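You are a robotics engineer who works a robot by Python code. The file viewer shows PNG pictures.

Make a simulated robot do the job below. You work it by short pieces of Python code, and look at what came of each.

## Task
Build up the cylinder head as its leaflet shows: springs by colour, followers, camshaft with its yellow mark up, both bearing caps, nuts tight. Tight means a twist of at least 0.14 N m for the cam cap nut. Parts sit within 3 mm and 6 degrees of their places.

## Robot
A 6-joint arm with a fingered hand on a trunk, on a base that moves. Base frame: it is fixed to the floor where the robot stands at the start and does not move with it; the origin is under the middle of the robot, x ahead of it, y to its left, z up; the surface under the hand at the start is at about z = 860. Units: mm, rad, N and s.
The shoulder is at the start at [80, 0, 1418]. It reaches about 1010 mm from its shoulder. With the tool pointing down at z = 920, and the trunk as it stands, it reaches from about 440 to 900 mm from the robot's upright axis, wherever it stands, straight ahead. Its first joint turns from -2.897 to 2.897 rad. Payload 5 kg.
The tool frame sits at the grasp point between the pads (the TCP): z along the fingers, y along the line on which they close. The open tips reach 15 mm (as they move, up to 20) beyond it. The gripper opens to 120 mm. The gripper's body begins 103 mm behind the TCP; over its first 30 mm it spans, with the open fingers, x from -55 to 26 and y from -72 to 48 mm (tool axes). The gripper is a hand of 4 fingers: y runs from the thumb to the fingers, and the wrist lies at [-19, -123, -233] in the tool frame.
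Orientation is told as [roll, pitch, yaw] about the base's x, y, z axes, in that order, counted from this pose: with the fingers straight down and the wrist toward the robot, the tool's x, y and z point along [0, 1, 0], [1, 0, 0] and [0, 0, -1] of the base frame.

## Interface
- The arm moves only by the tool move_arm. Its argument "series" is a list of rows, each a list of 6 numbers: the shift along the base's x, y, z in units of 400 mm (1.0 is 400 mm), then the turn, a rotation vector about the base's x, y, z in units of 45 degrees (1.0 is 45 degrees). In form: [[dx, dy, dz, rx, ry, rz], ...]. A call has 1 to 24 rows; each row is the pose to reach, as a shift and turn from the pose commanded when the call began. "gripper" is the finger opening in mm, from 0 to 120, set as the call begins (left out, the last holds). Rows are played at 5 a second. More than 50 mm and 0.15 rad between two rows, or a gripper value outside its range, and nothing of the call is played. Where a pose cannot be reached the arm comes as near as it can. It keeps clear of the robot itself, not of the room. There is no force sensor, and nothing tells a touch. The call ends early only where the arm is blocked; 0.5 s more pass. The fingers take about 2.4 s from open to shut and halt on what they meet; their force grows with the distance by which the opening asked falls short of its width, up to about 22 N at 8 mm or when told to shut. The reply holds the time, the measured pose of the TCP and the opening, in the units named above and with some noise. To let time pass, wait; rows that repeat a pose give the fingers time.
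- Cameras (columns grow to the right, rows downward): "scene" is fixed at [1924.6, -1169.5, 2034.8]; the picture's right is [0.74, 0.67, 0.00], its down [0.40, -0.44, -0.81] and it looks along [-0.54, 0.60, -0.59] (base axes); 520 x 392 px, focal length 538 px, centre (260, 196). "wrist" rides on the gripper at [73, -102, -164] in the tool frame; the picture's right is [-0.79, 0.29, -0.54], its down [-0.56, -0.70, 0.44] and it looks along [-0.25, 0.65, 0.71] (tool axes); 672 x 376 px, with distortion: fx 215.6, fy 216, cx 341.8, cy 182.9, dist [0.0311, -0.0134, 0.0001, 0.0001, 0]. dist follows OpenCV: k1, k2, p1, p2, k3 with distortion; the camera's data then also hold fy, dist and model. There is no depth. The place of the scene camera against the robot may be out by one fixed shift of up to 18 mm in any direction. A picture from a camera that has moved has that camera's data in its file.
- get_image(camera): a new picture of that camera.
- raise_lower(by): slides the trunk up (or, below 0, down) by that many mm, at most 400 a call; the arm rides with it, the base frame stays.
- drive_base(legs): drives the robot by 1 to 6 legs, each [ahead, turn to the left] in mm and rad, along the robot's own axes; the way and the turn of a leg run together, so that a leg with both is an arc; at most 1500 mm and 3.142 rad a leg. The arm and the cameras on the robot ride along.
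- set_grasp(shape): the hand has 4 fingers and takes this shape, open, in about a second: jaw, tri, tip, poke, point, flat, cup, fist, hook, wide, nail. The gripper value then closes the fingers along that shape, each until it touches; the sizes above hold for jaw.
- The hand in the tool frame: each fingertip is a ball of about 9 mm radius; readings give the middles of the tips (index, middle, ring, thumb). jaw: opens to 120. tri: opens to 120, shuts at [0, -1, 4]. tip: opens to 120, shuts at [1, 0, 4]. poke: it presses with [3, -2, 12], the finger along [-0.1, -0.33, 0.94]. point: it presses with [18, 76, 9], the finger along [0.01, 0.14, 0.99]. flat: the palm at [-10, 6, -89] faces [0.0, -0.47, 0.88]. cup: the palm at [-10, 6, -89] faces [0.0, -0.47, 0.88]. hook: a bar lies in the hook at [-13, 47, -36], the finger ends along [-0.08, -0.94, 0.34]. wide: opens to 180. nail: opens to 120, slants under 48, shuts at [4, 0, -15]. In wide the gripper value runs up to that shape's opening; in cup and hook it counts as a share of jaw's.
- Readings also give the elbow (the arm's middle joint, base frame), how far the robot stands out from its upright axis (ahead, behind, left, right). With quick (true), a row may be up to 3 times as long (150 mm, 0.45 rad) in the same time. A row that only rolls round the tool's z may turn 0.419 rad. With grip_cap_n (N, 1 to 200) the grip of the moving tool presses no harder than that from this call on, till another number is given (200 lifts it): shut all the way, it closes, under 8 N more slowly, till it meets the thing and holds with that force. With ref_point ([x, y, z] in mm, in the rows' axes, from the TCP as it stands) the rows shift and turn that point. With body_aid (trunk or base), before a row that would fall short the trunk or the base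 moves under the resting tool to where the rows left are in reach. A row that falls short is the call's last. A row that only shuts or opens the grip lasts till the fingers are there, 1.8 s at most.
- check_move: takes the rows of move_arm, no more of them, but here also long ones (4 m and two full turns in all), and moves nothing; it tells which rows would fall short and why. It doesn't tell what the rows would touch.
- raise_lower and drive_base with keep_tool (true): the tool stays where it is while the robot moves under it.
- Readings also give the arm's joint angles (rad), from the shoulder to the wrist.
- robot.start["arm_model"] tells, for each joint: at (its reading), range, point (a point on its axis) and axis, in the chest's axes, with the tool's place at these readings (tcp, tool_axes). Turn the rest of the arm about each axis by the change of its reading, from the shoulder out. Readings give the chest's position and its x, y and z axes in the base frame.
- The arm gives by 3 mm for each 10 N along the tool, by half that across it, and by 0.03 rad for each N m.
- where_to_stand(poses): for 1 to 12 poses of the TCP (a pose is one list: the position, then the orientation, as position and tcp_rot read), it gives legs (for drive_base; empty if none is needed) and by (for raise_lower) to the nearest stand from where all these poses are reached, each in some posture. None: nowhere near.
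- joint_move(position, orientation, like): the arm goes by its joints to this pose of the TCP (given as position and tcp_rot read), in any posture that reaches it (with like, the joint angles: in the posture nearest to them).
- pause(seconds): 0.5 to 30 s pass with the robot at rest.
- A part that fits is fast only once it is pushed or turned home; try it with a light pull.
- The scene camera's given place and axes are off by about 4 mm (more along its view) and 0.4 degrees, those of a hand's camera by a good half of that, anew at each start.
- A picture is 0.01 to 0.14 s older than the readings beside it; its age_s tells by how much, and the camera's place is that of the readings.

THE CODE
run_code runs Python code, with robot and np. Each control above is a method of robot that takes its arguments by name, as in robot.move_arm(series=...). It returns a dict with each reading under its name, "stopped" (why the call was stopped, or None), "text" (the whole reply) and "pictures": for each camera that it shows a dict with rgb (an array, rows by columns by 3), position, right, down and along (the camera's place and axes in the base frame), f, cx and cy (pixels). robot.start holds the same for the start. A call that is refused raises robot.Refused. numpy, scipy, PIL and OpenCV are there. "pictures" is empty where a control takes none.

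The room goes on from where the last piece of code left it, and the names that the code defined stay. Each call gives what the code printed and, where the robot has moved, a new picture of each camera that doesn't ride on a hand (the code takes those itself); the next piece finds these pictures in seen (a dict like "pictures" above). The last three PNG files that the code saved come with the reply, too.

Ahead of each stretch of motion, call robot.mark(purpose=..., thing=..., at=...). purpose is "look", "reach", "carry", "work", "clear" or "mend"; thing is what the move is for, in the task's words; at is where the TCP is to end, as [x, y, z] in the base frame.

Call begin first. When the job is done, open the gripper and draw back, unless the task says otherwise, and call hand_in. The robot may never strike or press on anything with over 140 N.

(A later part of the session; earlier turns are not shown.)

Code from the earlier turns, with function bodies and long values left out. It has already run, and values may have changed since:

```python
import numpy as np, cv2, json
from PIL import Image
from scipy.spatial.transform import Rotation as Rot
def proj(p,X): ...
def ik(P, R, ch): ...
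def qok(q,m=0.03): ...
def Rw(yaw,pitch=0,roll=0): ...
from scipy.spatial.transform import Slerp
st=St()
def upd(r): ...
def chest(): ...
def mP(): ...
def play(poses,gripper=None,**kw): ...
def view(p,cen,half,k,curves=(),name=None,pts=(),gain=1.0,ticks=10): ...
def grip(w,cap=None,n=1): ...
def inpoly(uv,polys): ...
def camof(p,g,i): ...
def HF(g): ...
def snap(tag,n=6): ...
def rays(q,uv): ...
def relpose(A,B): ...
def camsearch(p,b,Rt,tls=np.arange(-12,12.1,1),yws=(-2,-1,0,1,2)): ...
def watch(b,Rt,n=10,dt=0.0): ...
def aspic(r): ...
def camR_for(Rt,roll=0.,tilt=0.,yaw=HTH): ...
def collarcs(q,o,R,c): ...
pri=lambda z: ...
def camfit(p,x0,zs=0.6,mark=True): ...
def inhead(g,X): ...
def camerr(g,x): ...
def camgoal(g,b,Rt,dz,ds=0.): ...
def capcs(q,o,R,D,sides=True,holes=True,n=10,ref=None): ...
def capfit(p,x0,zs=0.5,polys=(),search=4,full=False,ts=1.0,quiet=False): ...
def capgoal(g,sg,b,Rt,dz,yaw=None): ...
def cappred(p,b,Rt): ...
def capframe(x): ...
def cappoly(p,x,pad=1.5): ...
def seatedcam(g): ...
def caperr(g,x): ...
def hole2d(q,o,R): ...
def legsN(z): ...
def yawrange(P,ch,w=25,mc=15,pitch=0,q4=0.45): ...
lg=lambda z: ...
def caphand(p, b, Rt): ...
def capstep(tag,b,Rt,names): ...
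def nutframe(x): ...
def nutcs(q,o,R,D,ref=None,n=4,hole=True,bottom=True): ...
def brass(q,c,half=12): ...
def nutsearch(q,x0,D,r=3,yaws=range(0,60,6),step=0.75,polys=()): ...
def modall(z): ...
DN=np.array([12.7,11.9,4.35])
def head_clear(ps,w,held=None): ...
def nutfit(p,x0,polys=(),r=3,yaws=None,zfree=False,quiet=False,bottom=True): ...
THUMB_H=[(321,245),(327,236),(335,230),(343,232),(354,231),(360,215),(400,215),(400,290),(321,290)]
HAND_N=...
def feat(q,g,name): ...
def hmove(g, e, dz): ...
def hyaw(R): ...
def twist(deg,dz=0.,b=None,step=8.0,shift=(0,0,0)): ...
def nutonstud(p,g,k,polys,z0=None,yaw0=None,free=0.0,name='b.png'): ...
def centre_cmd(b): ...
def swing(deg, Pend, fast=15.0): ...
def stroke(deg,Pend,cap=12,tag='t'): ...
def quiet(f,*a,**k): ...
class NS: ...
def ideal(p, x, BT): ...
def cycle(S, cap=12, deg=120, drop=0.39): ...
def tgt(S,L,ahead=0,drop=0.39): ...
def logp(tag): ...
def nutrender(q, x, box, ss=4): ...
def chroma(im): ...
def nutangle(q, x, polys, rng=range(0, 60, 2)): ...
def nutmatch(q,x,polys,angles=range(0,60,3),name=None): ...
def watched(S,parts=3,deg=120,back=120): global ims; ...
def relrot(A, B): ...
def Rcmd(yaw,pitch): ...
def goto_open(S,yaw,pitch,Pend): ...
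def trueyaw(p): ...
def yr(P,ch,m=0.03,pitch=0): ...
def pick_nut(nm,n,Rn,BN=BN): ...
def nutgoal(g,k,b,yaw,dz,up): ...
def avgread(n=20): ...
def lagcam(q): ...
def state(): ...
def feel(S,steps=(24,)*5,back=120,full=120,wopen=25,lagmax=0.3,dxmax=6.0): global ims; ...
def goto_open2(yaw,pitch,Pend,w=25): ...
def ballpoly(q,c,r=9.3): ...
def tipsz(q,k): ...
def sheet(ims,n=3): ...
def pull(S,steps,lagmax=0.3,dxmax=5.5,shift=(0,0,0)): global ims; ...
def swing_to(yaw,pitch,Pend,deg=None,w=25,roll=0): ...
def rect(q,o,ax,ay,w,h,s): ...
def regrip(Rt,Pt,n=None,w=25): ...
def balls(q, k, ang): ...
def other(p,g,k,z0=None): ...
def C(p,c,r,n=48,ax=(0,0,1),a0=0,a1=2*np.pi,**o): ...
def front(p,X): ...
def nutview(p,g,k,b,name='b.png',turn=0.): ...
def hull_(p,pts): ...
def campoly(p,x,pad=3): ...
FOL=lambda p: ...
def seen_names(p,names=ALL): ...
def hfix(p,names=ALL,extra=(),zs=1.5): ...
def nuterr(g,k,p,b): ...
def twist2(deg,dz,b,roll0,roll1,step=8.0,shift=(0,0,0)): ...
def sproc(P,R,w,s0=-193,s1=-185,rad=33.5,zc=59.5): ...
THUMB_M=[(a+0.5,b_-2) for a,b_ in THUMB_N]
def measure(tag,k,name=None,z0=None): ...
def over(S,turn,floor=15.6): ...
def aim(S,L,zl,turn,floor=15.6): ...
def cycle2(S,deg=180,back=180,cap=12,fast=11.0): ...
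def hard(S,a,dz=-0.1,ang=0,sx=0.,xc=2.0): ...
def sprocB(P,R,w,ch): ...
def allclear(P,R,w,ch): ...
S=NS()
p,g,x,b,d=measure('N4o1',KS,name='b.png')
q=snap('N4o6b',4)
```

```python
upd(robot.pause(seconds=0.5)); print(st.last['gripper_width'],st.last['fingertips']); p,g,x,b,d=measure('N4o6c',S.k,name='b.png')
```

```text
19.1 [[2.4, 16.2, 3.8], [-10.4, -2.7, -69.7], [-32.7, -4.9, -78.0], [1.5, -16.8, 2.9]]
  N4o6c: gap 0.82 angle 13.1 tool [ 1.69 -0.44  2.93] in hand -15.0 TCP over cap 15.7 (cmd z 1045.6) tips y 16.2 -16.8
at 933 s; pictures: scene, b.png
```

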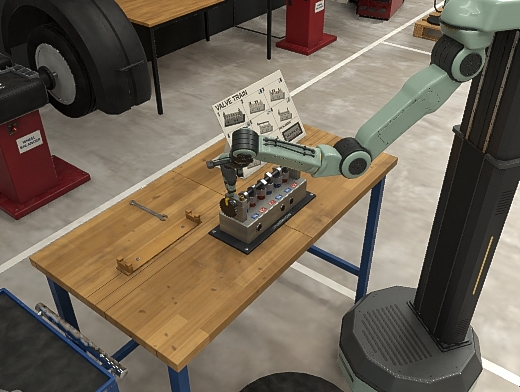

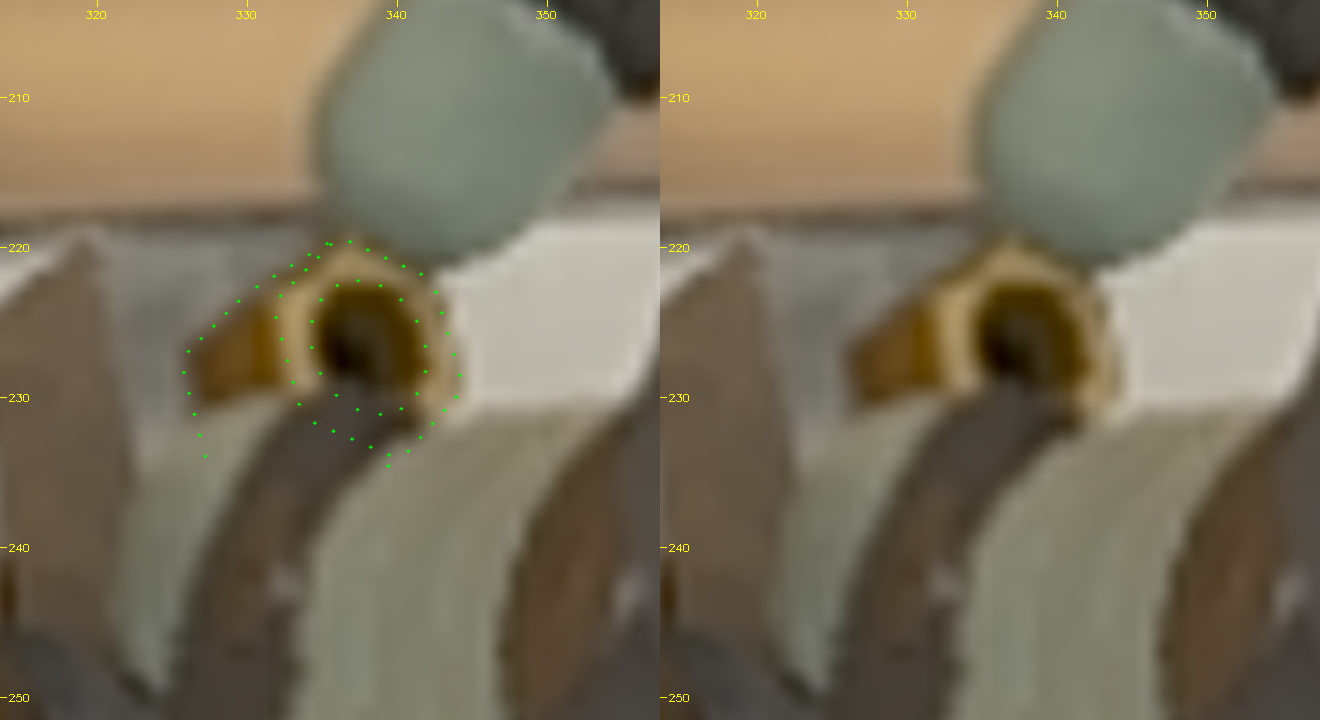

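```python
grip(24); print(st.last['gripper_width'],st.last['fingertips']); p,g,x,b,d=measure('N4o6d',S.k,name='b.png')
```

```text
23.2 [[1.1, 21.1, 5.1], [-11.4, -4.0, -59.9], [-33.9, -8.1, -67.9], [1.1, -22.6, 2.8]]
  N4o6d: gap 0.92 angle 35.4 tool [ 1.66 -0.56  2.78] in hand 7.2 TCP over cap 15.6 (cmd z 1045.6) tips y 21.1 -22.6
at 934 s; pictures: scene, b.png
```

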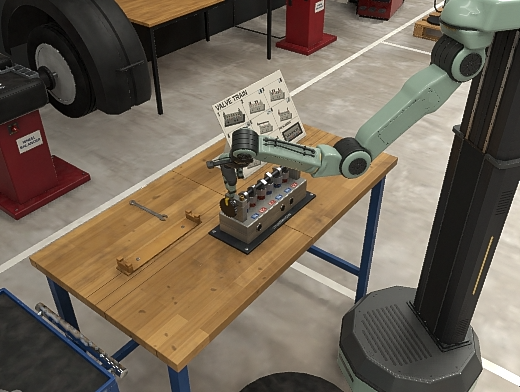

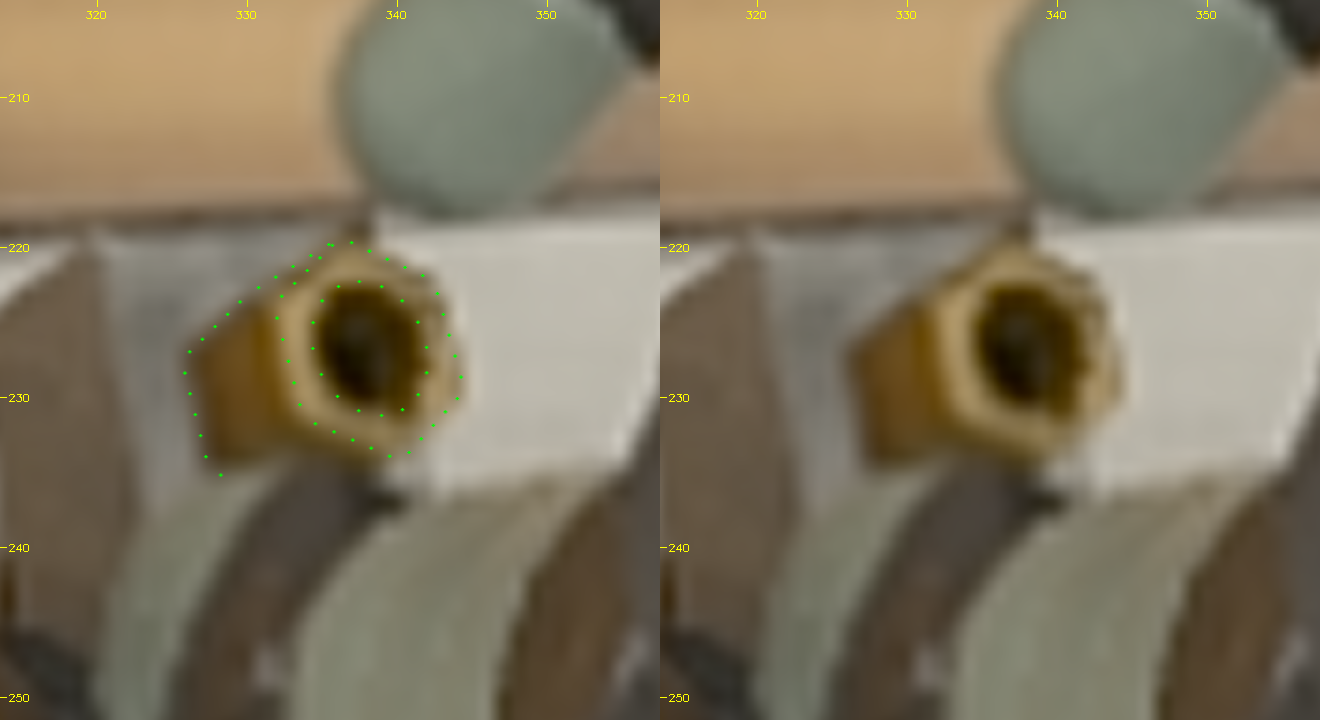

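```python
WO=22.0
def cycle2(S,deg=180,back=180,cap=12,fast=11.0,wsw=None):
    S.i+=1; assert state()[2]>37
    ps=swing(back,aim(S,S.Ls,S.zs,S.turn),fast=fast); assert all(qok(ik(a,b_,chest())) for a,b_ in ps); play(ps,gripper=wsw)
    p,g,x,b,d=measure(f'{S.nm}s{S.i}',S.k); S.Ls.append(np.r_[ideal(p,x,S.BT),S.turn]); S.zs.append(p['cP'][2]-p['overcap']); ih0=(d[1]-hyaw(p['R'])+30)%60-30
    if not (-3<ih0<24) or np.hypot(b[0]-S.BT[0],b[1]-S.BT[1])>2.6 or p['overcap']<14.3: print('  odd start'); return None
    grip(0,cap=cap); ps=twist(-deg,0,b=np.zeros(3),step=8.3,shift=aim(S,S.Le,S.ze,S.turn+deg)-st.P); assert len(ps)<=24 and all(qok(ik(a,b_,chest())) for a,b_ in ps)
    play(ps); lag,dx,dy=state(); print(f'     turned: lag {lag:.2f} dx {dx:.1f} dy {dy:.1f} err',(mP()-st.P).round(1)); snap(f'{S.nm}t{S.i}',2)
    grip(WO); S.turn+=deg
    p,g,x,b,d=measure(f'{S.nm}o{S.i}',S.k,name='b.png'); S.Le.append(np.r_[ideal(p,x,S.BT),S.turn]); S.ze.append(p['cP'][2]-p['overcap']); S.log.append((S.i,d[0],x[2],d[1]%60)); S.d=d
    return (d[1]-hyaw(p['R'])+30)%60-30
a=cycle2(S,wsw=20.9)
if a is not None and -3<a<16 and state()[2]>37: a=cycle2(S)
print(S.turn)
```

```text
N4s7: gap 2.60 angle 31.3 tool [ 1.15 -0.43  0.4 ] in hand 3.2 TCP over cap 14.9 (cmd z 1044.3) tips y 19.8 -20.1
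     turned: lag -0.18 dx 3.0 dy 27.1 err [ 4.1  2.4 -5.2]
  N4o7: gap 0.43 angle 33.3 tool [ 1.3  -0.52  3.4 ] in hand 5.3 TCP over cap 15.7 (cmd z 1045.6) tips y 15.6 -17.4
1245
at 946 s; pictures: scene, b.png
```

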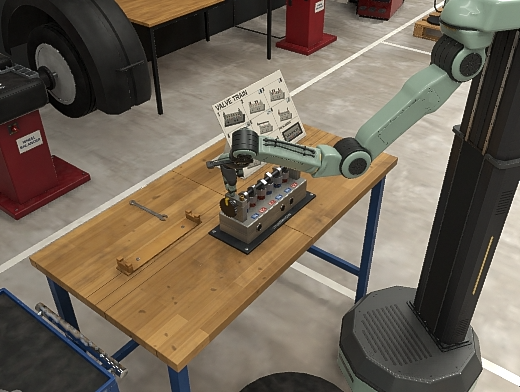

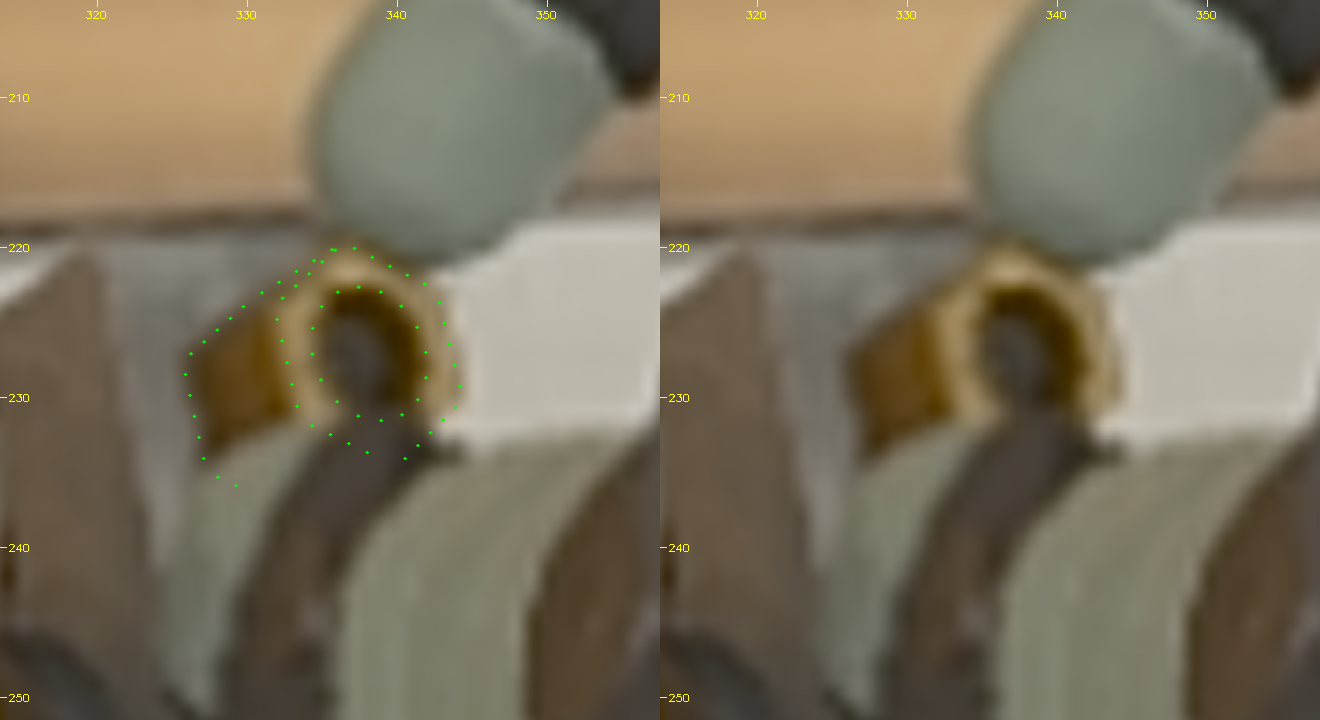

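```python
WO=25.0; grip(25.1); print(st.last['gripper_width'],state())
a=cycle2(S,wsw=21); print(S.turn,a)
```

```text
25.3 (np.float64(-0.06229729722161892), np.float64(0.8), np.float64(45.3))
  N4s8: gap 1.12 angle 33.5 tool [ 0.74 -0.81  2.37] in hand 5.6 TCP over cap 15.4 (cmd z 1044.3) tips y 19.5 -20.6
     turned: lag -0.12 dx 2.9 dy 27.0 err [ 3.7  1.6 -6. ]
  N4o8: gap -0.25 angle 39.1 tool [ 0.35 -0.36  3.64] in hand 11.2 TCP over cap 15.3 (cmd z 1045.5) tips y 21.8 -23.5
1425 11.158571052370348
at 960 s; pictures: scene, b.png
```

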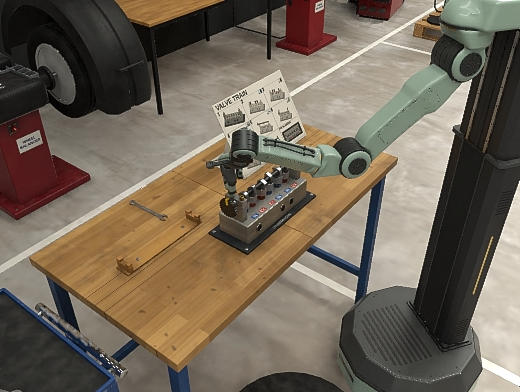

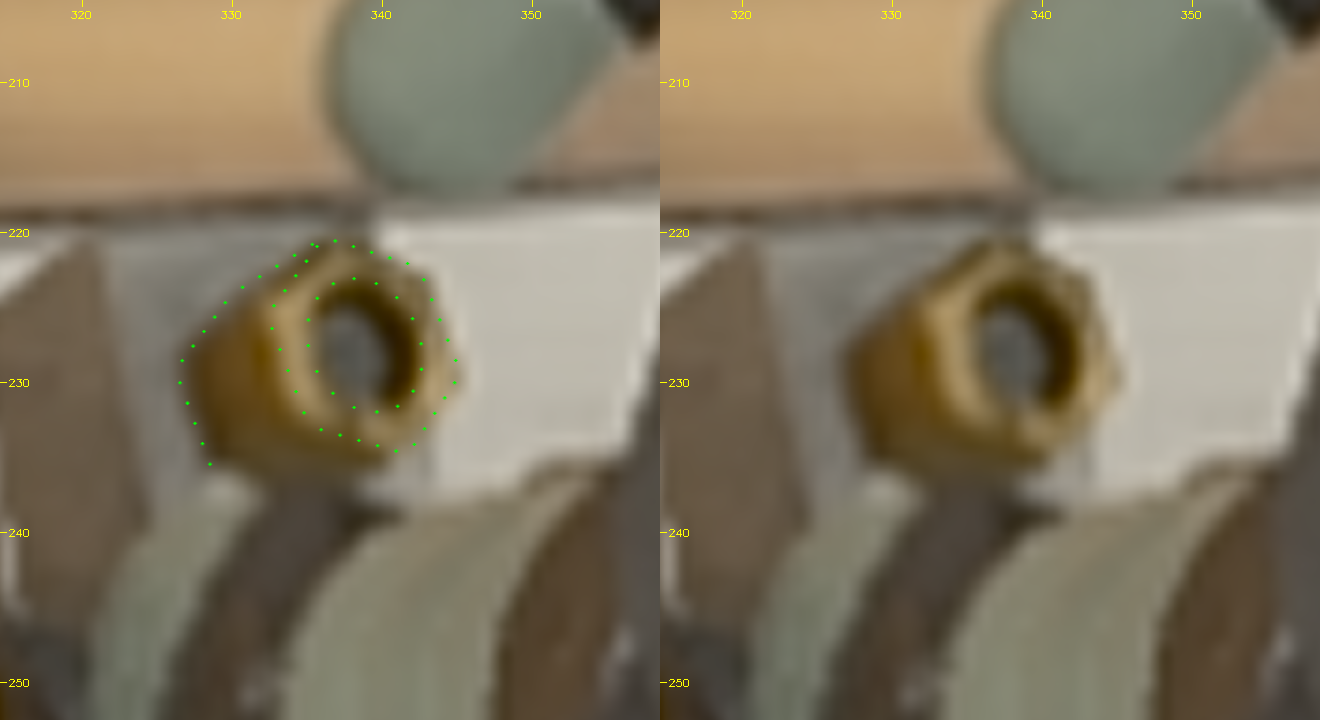

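```python
S.i+=1
ps=swing(180,aim(S,S.Ls,S.zs,S.turn,floor=15.6),fast=11); play(ps,gripper=21)
p,g,x,b,d=measure(f'{S.nm}s{S.i}',S.k); S.Ls.append(np.r_[ideal(p,x,S.BT),S.turn]); S.zs.append(p['cP'][2]-p['overcap'])
ims=[]; grip(0,cap=14); q=logp('N4c9'); print('    ',balls(q,S.k,37))
Pe=aim(S,S.Le,S.ze,S.turn,floor=15.3); P0=st.P.copy(); done=0
for a in (42,18,18,18):
    done+=a; play(twist(-a,0,b=np.zeros(3),shift=P0+(Pe-P0)*done/180-st.P)); S.turn+=a; q=logp(f'N4p9_{done}'); lag,dx,dy=state(); print('    ',balls(q,S.k,37-done),'dx',round(dx,1), 'over',round(q['P'][2]-quiet(hfix,q)['hz']-79.4,1))
    if dx>=4.6 or dx<-1.5 or dy<22 or lag>0.35: break
sheet(ims,3)
```

```text
N4s9: gap 1.63 angle 35.0 tool [ 0.56 -0.9   1.49] in hand 6.9 TCP over cap 15.0 (cmd z 1044.5) tips y 21.8 -21.5
N4c9 tips [ 2.  18.6  5. ] [  1.5 -14.2   3.2] w 15.0 yaw 327.8 yaw err -0.2 err [ 0.2 -0.2 -5.2]
     [(326.0, 17.9, 'u', 3.4, 'z', 10.5), (151.8, 15.0, 'u', 1.4, 'z', 12.2)]
N4p9_42 tips [ 2.9 13.2  3.9] [ -1.5 -13.3   2.4] w 12.4 yaw 285.92 yaw err -0.08 err [ 2.2  2.1 -5.8]
     [(296.1, 12.0, 'u', -0.2, 'z', 11.5), (115.2, 14.9, 'u', -0.1, 'z', 13.1)] dx 4.4 over 15.4
N4p9_60 tips [ 2.4 14.4  4.2] [ -2.4 -13.3   2.9] w 12.9 yaw 268.04 yaw err 0.04 err [ 1.6  1.3 -5.2]
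     [(277.5, 13.1, 'u', -0.1, 'z', 11.0), (98.6, 14.9, 'u', -0.4, 'z', 12.3)] dx 4.8 over 15.2
at 969 s; pictures: scene, a.png
```

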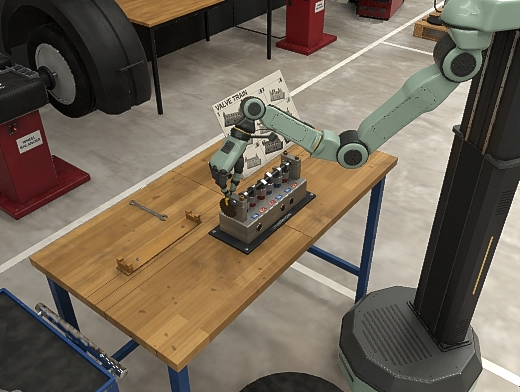

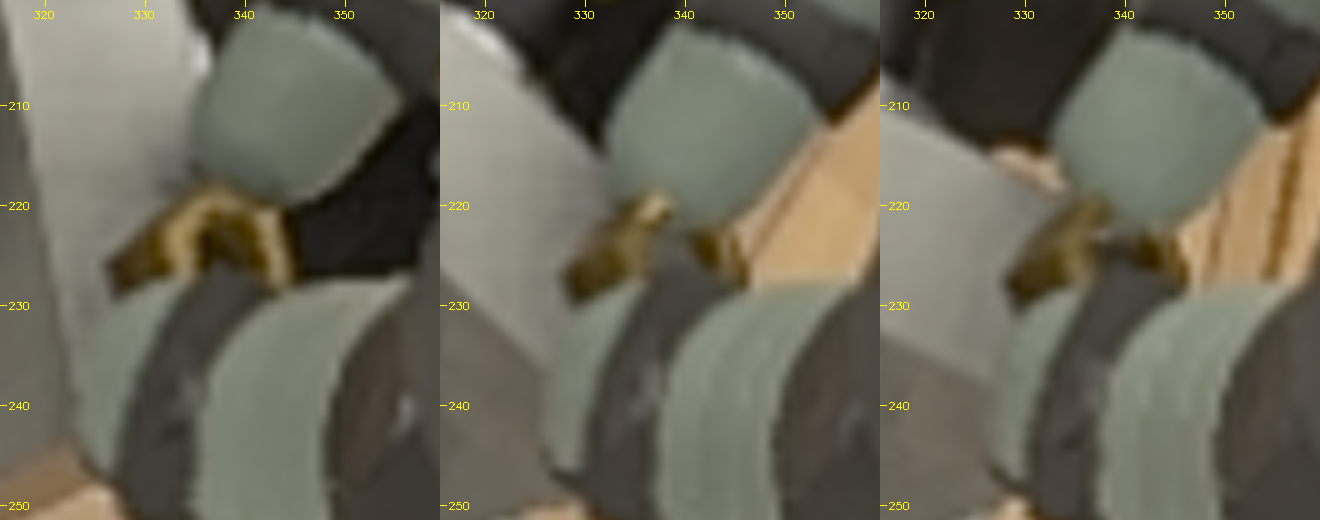

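```python
prev=balls(q,S.k,0)
for a in (16,16,16,16):
    done+=a; play(twist(-a,0,b=np.zeros(3),shift=P0+(Pe-P0)*done/180-st.P)); S.turn+=a; q=logp(f'N4p9_{done}'); lag,dx,dy=state(); B=balls(q,S.k,37-done)
    adv=np.mean([(prev[i][0]-B[i][0]+180)%360-180 for i in (0,1)]); prev=B; print('    ',B,'dx',round(dx,1),'advance',round(adv,1))
    if dx>=6.2 or dx<-1.5 or dy<22 or lag>0.35 or adv<11: break
sheet(ims,3)
```

```text
N4p9_76 tips [ 2.4 14.4  4.2] [ -2.4 -13.3   2.9] w 12.2 yaw 252.11 yaw err 0.11 err [ 2.7  2.1 -4.2]
     [(265.3, 13.3, 'u', -1.0, 'z', 11.9), (79.2, 14.9, 'u', 0.5, 'z', 13.2)] dx 4.8 advance 15.8
N4p9_92 tips [2.8 9.5 3.7] [ 7.1 -5.1  0.3] w 9.7 yaw 235.84 yaw err -0.16 err [ 5.5 -1.2 -1.2]
     [(274.0, 11.4, 'u', 5.9, 'z', 15.9), (352.6, 12.6, 'u', 2.7, 'z', 19.3)] dx -4.3 advance 38.9
at 971 s; pictures: scene, a.png
```

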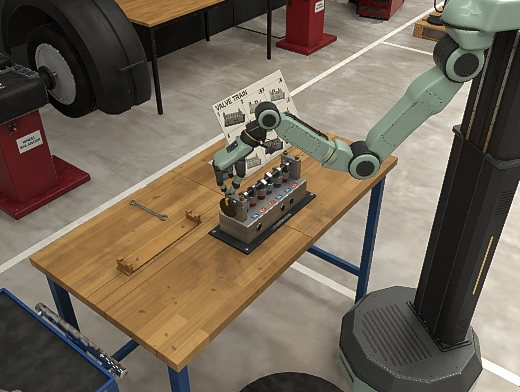

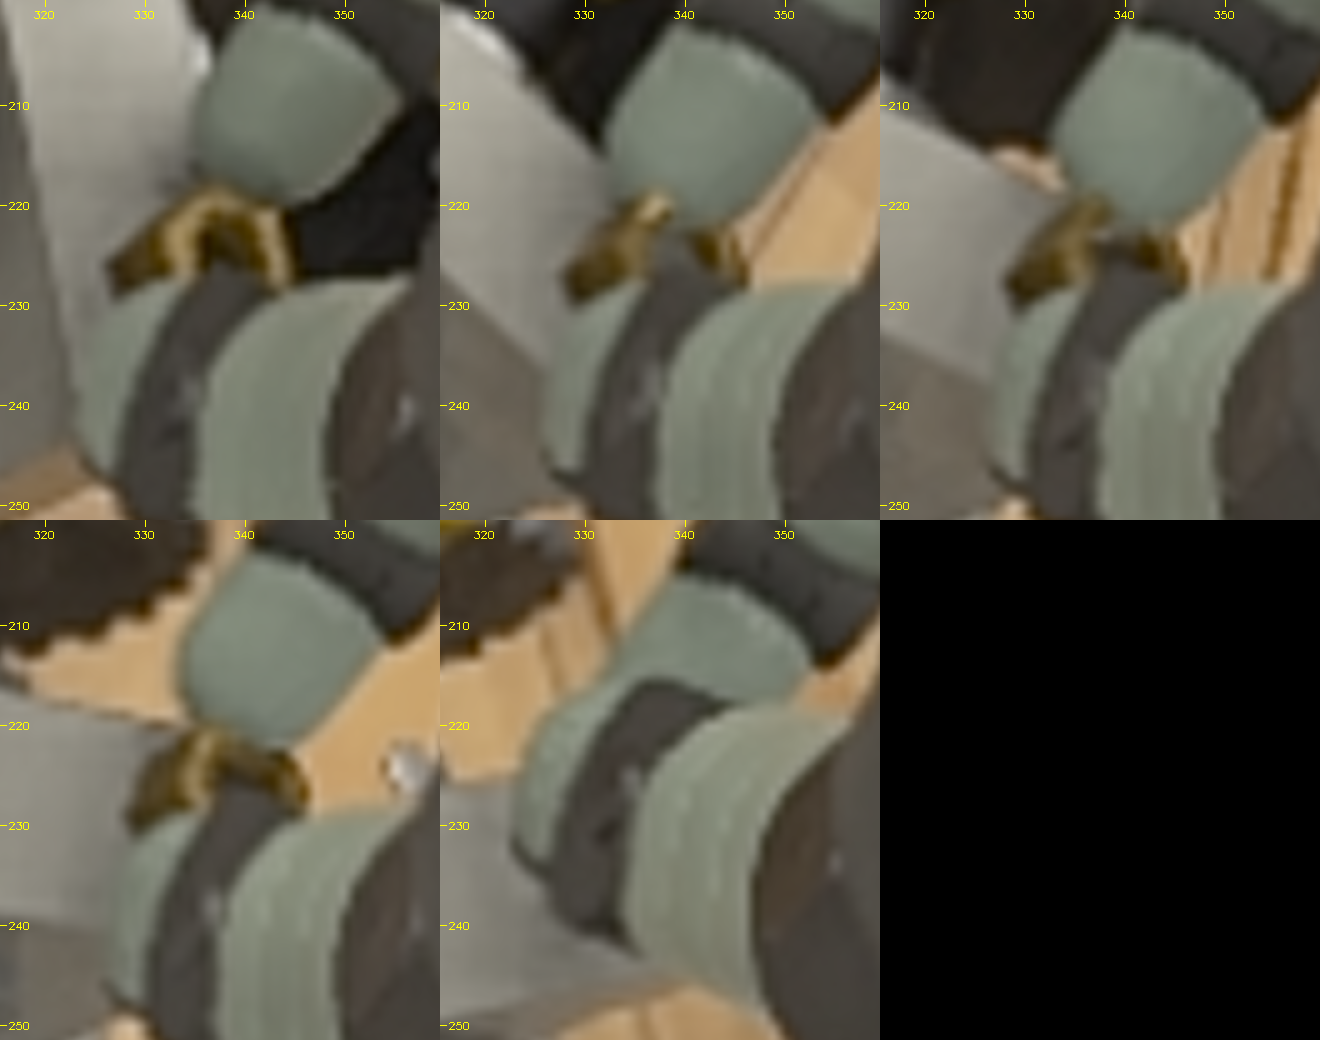

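```python
grip(24); print(state(), mP()-st.P); p,g,x,b,d=measure('N4o9',S.k,name='b.png')
X=HF(g)(-150,-24,79.4+DN[1]); print(ideal(p,np.r_[X,0],np.array([0,0,1.4])), np.round(S.Ls,1)[-4:], np.round(S.Le,1)[-4:])
for q_ in st.pics[-7:]:
    gg=quiet(hfix,q_); print(q_['tag'],round(hyaw(q_['cR'])),'cmd z - overcap',round(q_['cP'][2]-(q_['P'][2]-gg['hz']-79.4),1), ideal(q_,np.r_[HF(gg)(-150,-24,91.3),0],np.array([0,0,1.4]))[:2].round(1))
```

```text
(np.float64(-0.33184154338886174), np.float64(0.6), np.float64(44.8)) [ 2.37  1.67 -4.09]
  N4o9: gap -0.07 angle 39.0 tool [-0.05  0.81  4.65] in hand -16.7 TCP over cap 16.5 (cmd z 1044.9) tips y 21.8 -23.0
[ 937.34 -213.81 1041.7 ] [[ 938.3 -213.3 1044.6  885. ]
 [ 937.9 -213.1 1045.2 1065. ]
 [ 937.4 -213.1 1043.3 1245. ]
 [ 937.2 -213.  1044.3 1425. ]] [[ 938.5 -212.9 1044.4  885. ]
 [ 937.5 -213.8 1043.8 1065. ]
 [ 937.7 -213.6 1043.5 1245. ]
 [ 938.  -212.9 1043.2 1425. ]]
N4s9 328 cmd z - overcap 1029.5 [ 937.3 -212.3]
N4c9 328 cmd z - overcap 1029.0 [ 939.8 -211.5]
N4p9_42 286 cmd z - overcap 1029.3 [ 939.  -214.3]
N4p9_60 268 cmd z - overcap 1029.5 [ 938.  -214.6]
N4p9_76 252 cmd z - overcap 1028.8 [ 936.8 -214.4]
N4p9_92 236 cmd z - overcap 1025.3 [ 934.  -211.3]
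N4o9 236 cmd z - overcap 1028.4 [ 937.3 -213.8]
at 973 s; pictures: scene, b.png
```

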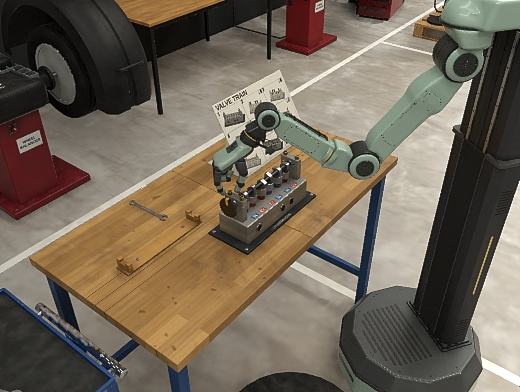

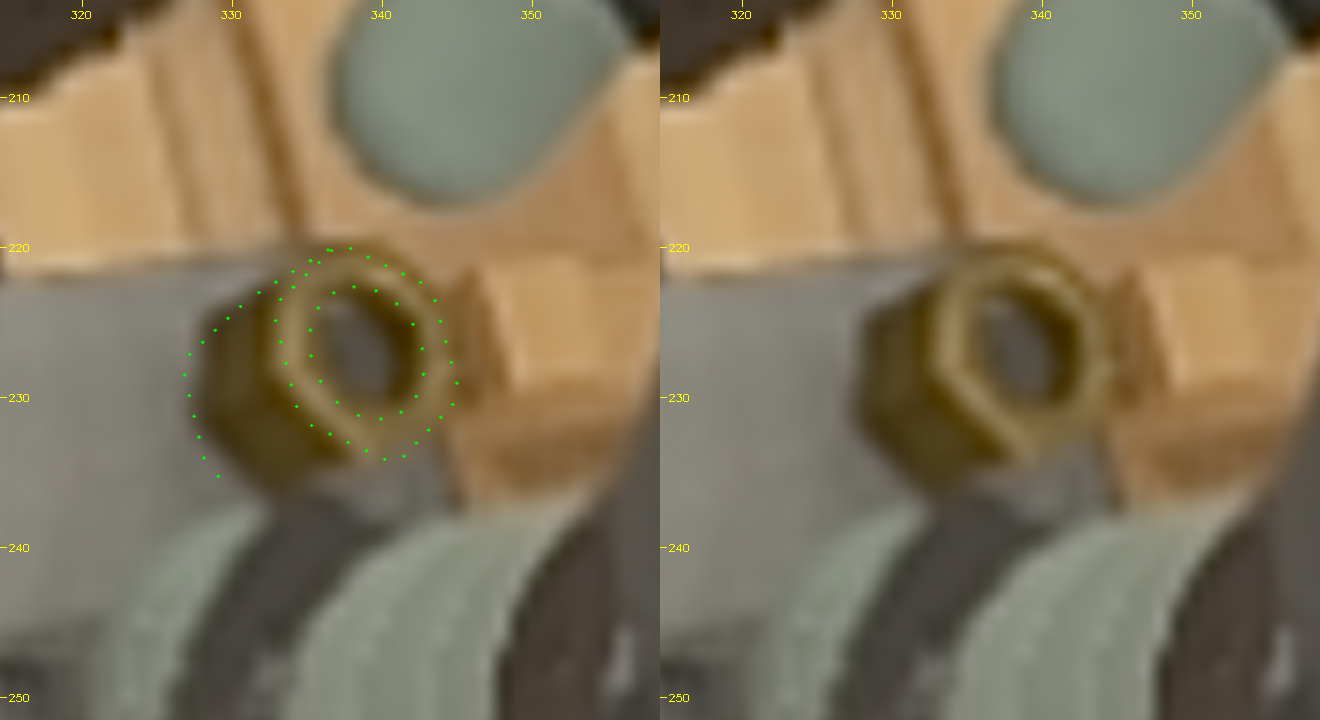

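```python
Rt=Rw(272,-4,0); Pt=np.array([937.7,-213.9,1042.6])-1.9*np.r_[Rt[:2,0],0]+0.3*np.r_[Rt[:2,1],0]
sl=Slerp([0,1],Rot.from_matrix([st.R,Rt])); P0=st.P.copy(); wt=np.array([0.5,1,1,1,1,0.5]); f=np.clip(np.cumsum(wt)/wt.sum(),0,1)
ps=[(P0+(Pt-P0)*np.array([t,t,t**2]),sl(t).as_matrix()) for t in f]; assert all(qok(ik(a,b_,chest())) for a,b_ in ps)
play(ps,gripper=20.9); p,g,x,b,d=measure('N4s10',S.k,name='b.png'); S.i=10; print('lag',state(),tipsz(p,S.k))
```

```text
N4s10: gap 1.20 angle 42.4 tool [ 1.91 -0.73  1.39] in hand 10.6 TCP over cap 14.5 (cmd z 1042.6) tips y 20.4 -21.2
lag (np.float64(-0.17820467063370415), np.float64(1.9), np.float64(41.599999999999994)) [array([-21.3,  -0.4,  10.7]), array([20.3, -0.8,  9.4])]
at 975 s; pictures: scene, b.png
```

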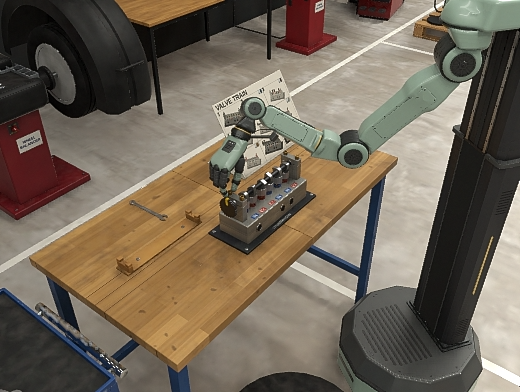

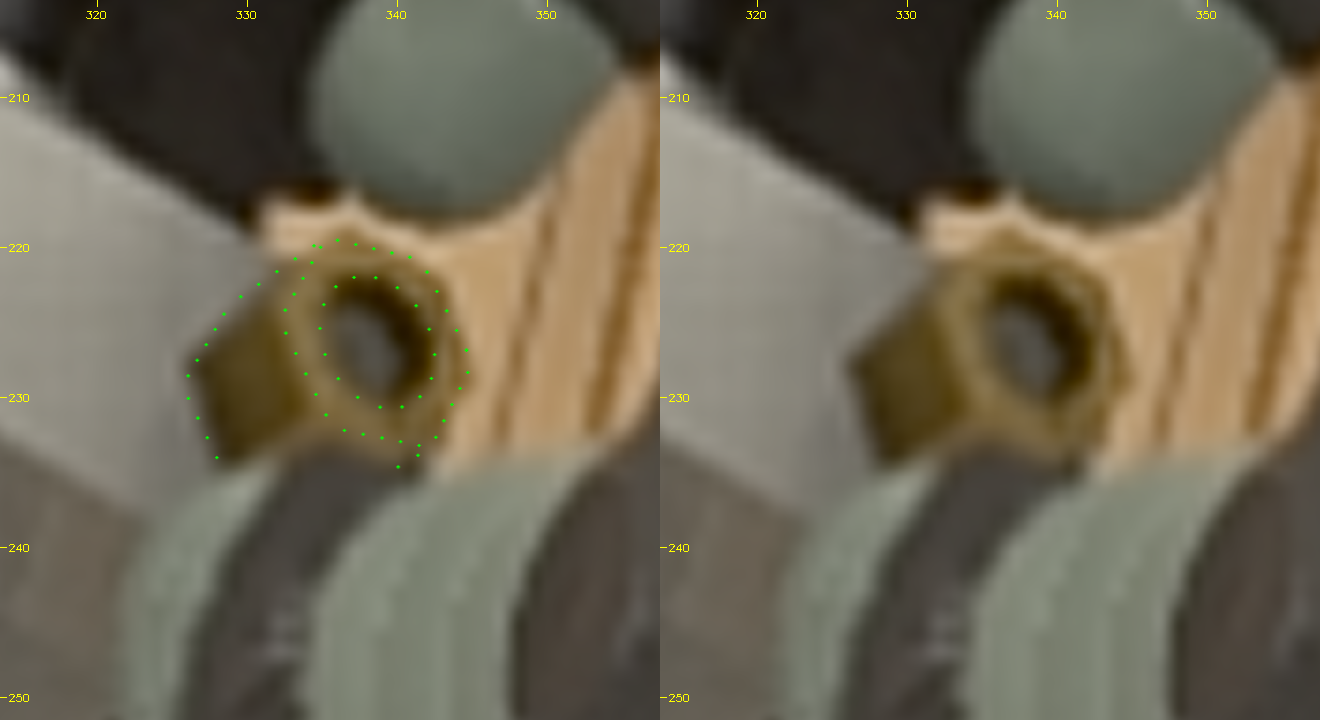

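```python
ims=[]; grip(0,cap=200); q=logp('N4c10'); print('    ',balls(q,S.k,41)); S.pull=0
if state()[2]<29: q=hard(S,22,-0.1,38)
```

```text
N4c10 tips [ 2.8 10.2  4.6] [  0.1 -14.3   3.5] w 6.2 yaw 271.82 yaw err -0.18 err [ 1.7  0.8 -4.7]
     [(274.0, 10.9, 'u', 1.3, 'z', 10.1), (101.5, 13.8, 'u', -0.1, 'z', 9.6)]
N4p10_22 tips [ 2.8 10.2  4.6] [ -3.4 -14.3   2.9] w 6.3 yaw 250.22 yaw err 0.22 err [ 1.6  1.  -5.6]
     [(258.5, 11.6, 'u', 3.9, 'z', 9.6), (89.4, 13.7, 'u', 2.1, 'z', 9.5)] dx 6.2 nut axis in tool [ 1.1 -1.4]
at 977 s; pictures: scene, a.png
```

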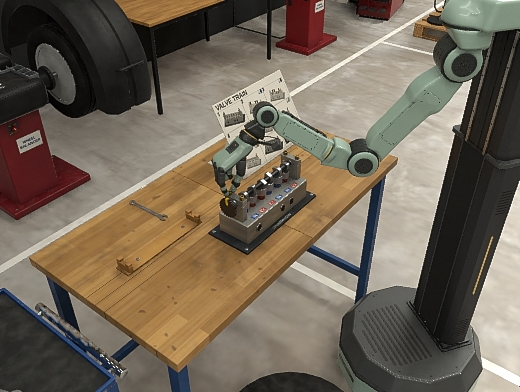

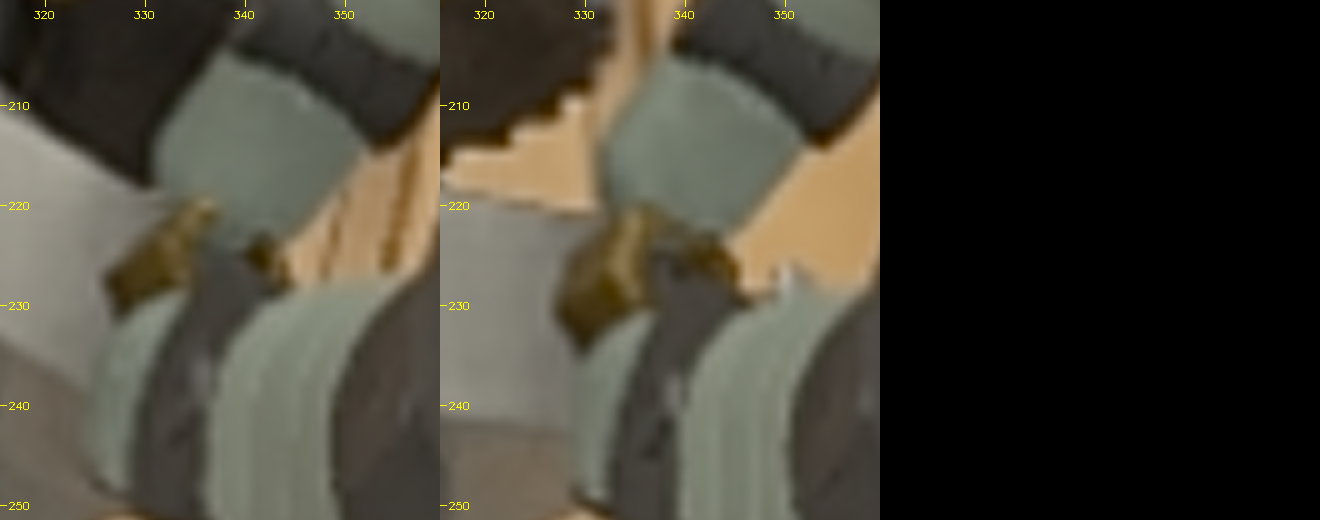

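```python
q=hard(S,6,0.0,37,sx=0.7)
```

```text
N4p10_28 tips [ 2.8 10.2  4.6] [ -2.8 -10.5   3. ] w 6.2 yaw 243.92 yaw err -0.08 err [-2.7  3.1 -4. ]
     [(224.9, 11.9, 'u', -1.6, 'z', 9.7), (108.8, 13.3, 'u', -2.7, 'z', 9.7)] dx 5.6 nut axis in tool [ 6.7 -1.1]
at 978 s; pictures: scene, a.png
```

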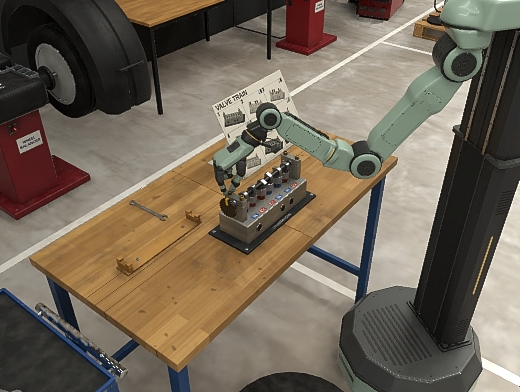

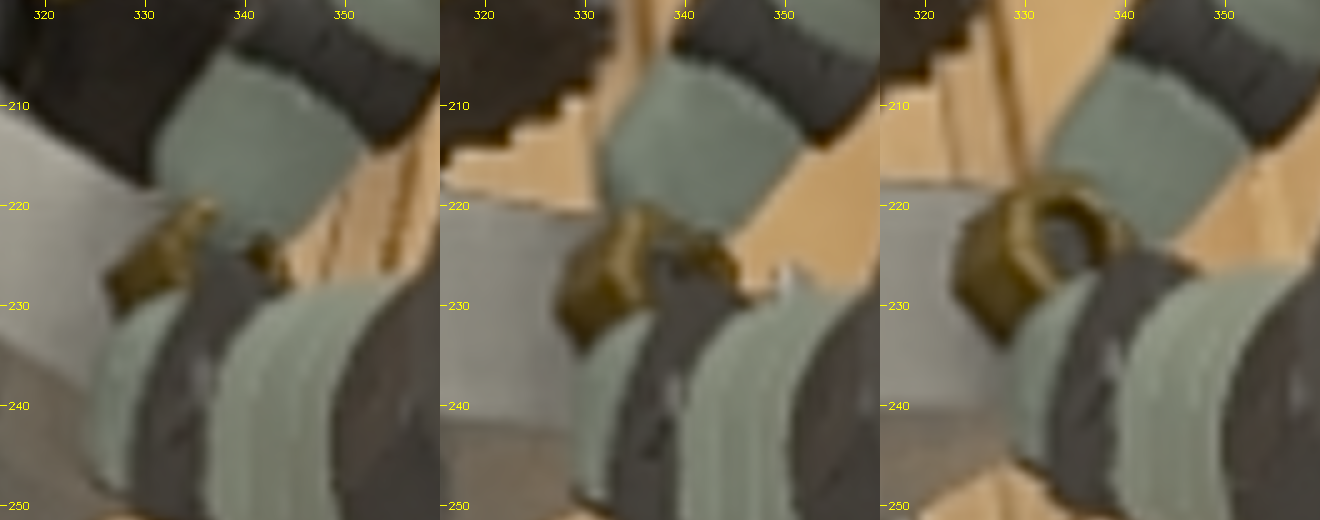

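```python
grip(23); print(state(), mP()-st.P); p,g,x,b,d=measure('N4o10',S.k,name='b.png')
for tag in ('N4o9','N4s10','N4o10'):
    q_=[a for a in st.pics if a['tag']==tag][-1]; u=proj(q_,HF(q_['g'])(-150,24,88))[0]
    if not inpoly(u[None],[HAND_N])[0]: print(tag,u.round(),'third nut (gap, angle)',other(q_,q_['g'],(-1,1)))
```

```text
(np.float64(-0.02395351399172796), np.float64(1.4), np.float64(41.8)) [ 1.93  0.86 -3.8 ]
  N4o10: gap 0.15 angle 39.9 tool [ 1.66 -0.26  1.28] in hand -24.1 TCP over cap 13.3 (cmd z 1042.5) tips y 20.3 -21.5
N4o9 [291. 235.] third nut (gap, angle) (np.float64(0.6), np.float64(47.9))
N4s10 [293. 203.] third nut (gap, angle) (np.float64(1.27), np.float64(50.8))
N4o10 [290. 225.] third nut (gap, angle) (np.float64(0.29), np.float64(49.6))
at 980 s; pictures: scene, b.png
```

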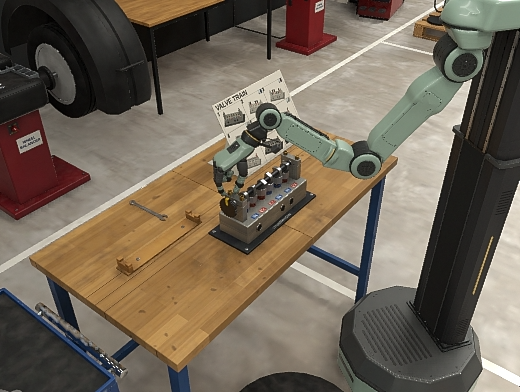

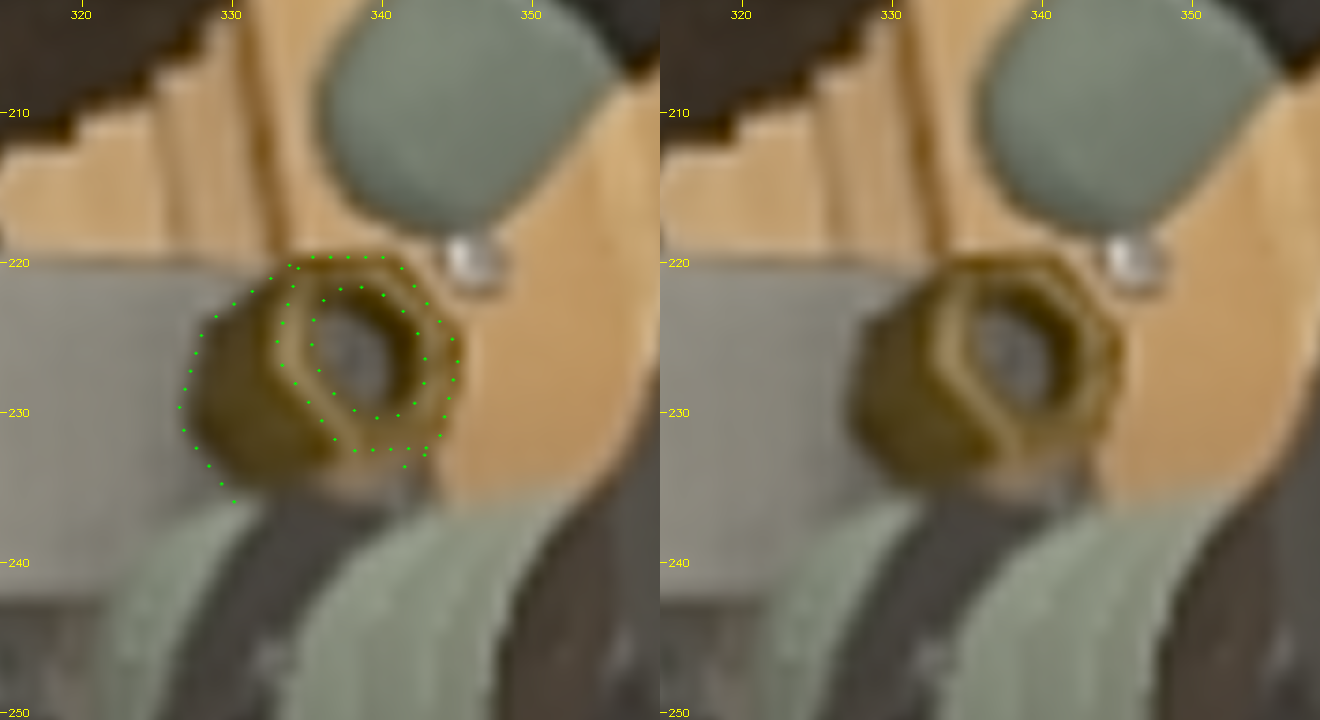

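```python
Rt=Rw(271,-4,0); Pt=np.array([937.6,-213.9,1042.4])-1.45*np.r_[Rt[:2,0],0]+0.6*np.r_[Rt[:2,1],0]
regrip(Rt,Pt,w=23); p,g,x,b,d=measure('N4s11',S.k,name='b.png'); S.i=11; print('lag',state(),tipsz(p,S.k))
```

```text
N4s11: gap 1.13 angle 45.8 tool [ 1.96 -0.99  1.29] in hand 14.6 TCP over cap 14.4 (cmd z 1042.4) tips y 21.0 -21.5
lag (np.float64(0.19154175472237966), np.float64(1.6), np.float64(42.5)) [array([-22.1,  -1.9,  10.5]), array([20.4, -1.5,  9.5])]
at 981 s; pictures: scene, b.png
```

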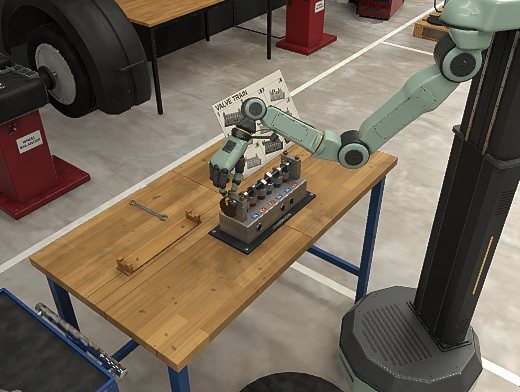

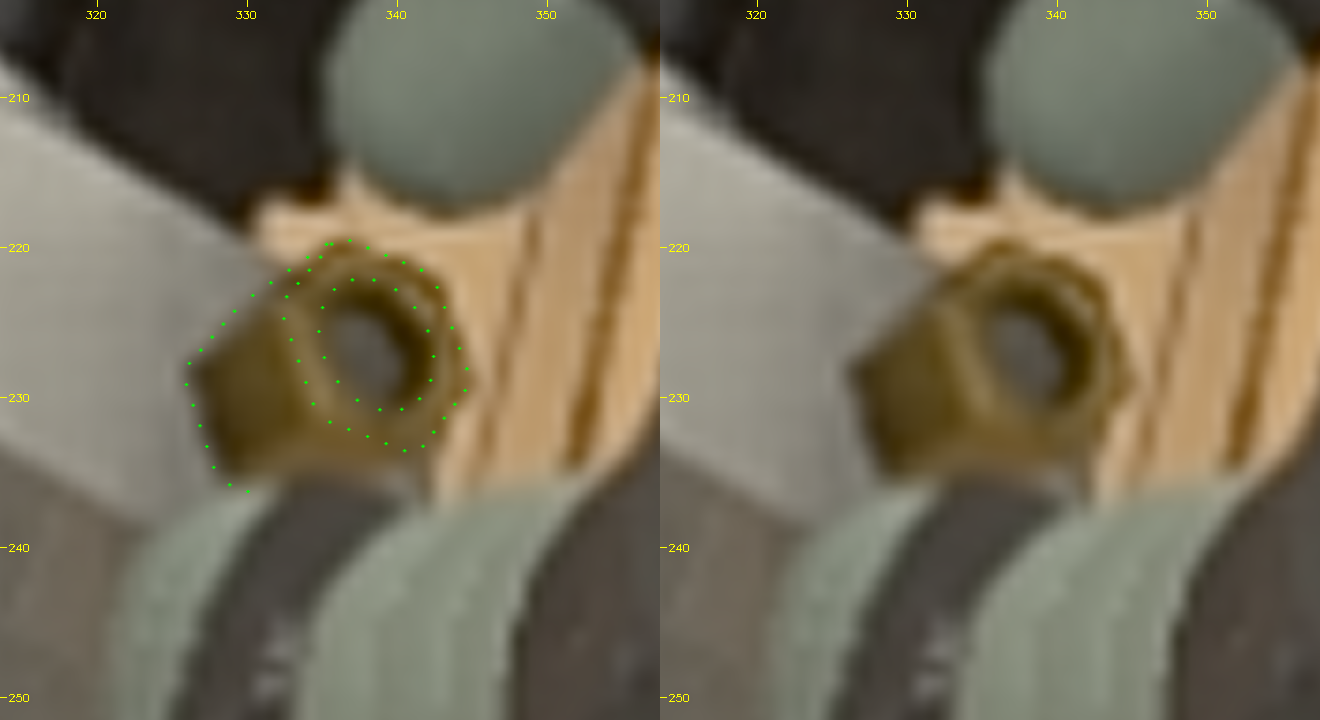

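```python
ims=[]; Pc=st.P+0.6*np.r_[st.R[:2,0],0]
play([(Pc,st.R),(Pc,st.R)],gripper=0,grip_cap_n=200); q=logp('N4c11'); print('    ',balls(q,S.k,42)); S.pull=0
if state()[2]<29: q=hard(S,16,-0.1,42,xc=1.4)
```

```text
N4c11 tips [ 2.7 11.9  5. ] [  0.5 -14.9   2.4] w 9.1 yaw 271.02 yaw err 0.02 err [ 1.1  2.7 -5.5]
     [(275.8, 12.5, 'u', 1.3, 'z', 9.7), (95.6, 14.5, 'u', 1.6, 'z', 10.6)]
N4p11_16 tips [ 2.1 11.   3.6] [ -3.9 -14.3   3.2] w 8.4 yaw 255.21 yaw err 0.21 err [ 5.4  1.6 -5.6]
     [(277.6, 11.2, 'u', 0.9, 'z', 10.5), (81.6, 14.9, 'u', 5.2, 'z', 9.1)] dx 6.0 nut axis in tool [-2.2  0.5]
at 984 s; pictures: scene, a.png
```

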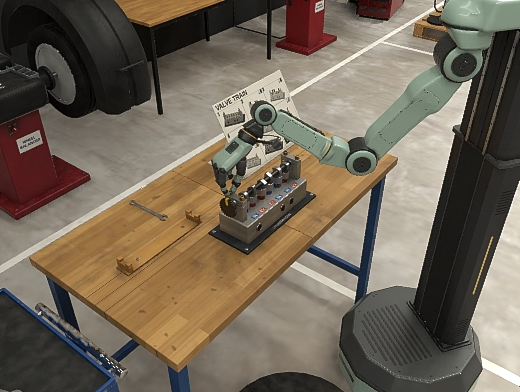

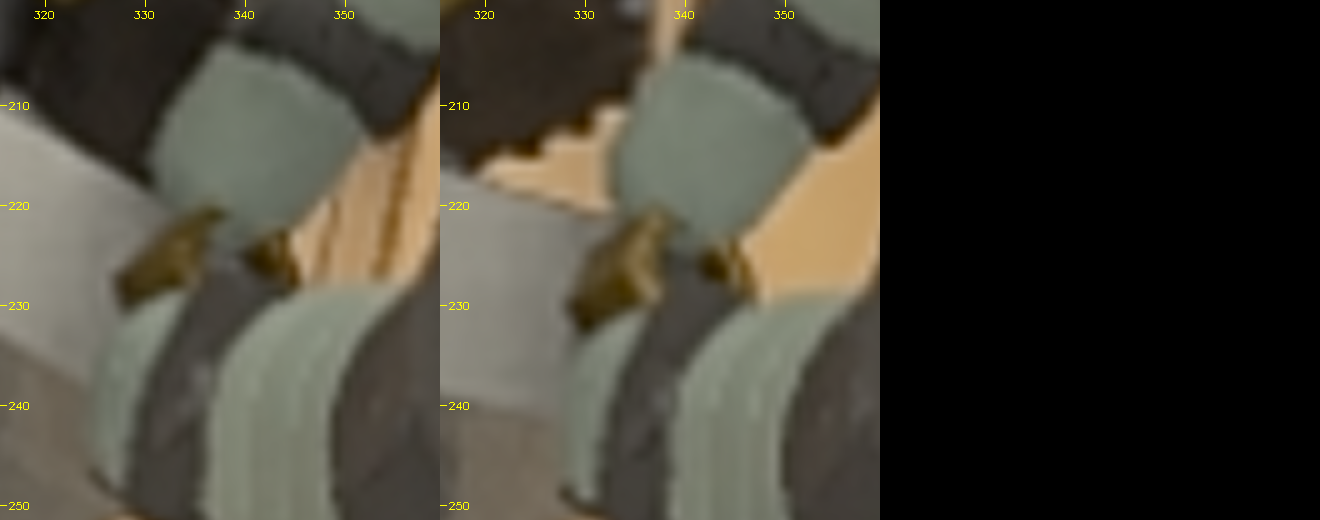

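```python
out=[]
for tag,an in (('N4c11',43),('N4p10_22',40),('N4p11_16',40)):
    q_=[a for a in st.pics if a['tag']==tag][-1]; gg=hfix(q_); H=HF(gg); X=H(-150,-24,79.4+DN[1]+0.2)
    capl=np.array([H(-150+s_,b_,79.4) for s_ in (-11,11) for b_ in np.linspace(-36,36,49)])
    cs=[np.concatenate([c[1] for c in nutcs(q_,*nutframe(np.r_[X,an]),DN)]),capl]
    out.append(np.vstack([view(q_,(334,229),(15,15),15,cs,None,gain=1.8),view(q_,(334,229),(15,15),15,[],None,gain=1.8)]))
Image.fromarray(np.hstack(out)).save('a.png')
q=camof(q_,gg,q_['id']); Image.fromarray(view(q_,(336,188),(335,187),2,[front(q_,np.concatenate([c[1] for n in seen_names(q_) for c in feat(q,gg,n)]))],None)).save('b.png')
```

```text
res [('N4c11', 89, 0.23)]
head [953.21, -60.23, 943.57, 3.93]
res [('N4p10_22', 86, 0.18)]
head [952.68, -60.62, 944.08, 3.9]
res [('N4p11_16', 45, 0.29)]
head [953.45, -61.45, 943.96, 3.96]
at 984 s; pictures: a.png, b.png
```

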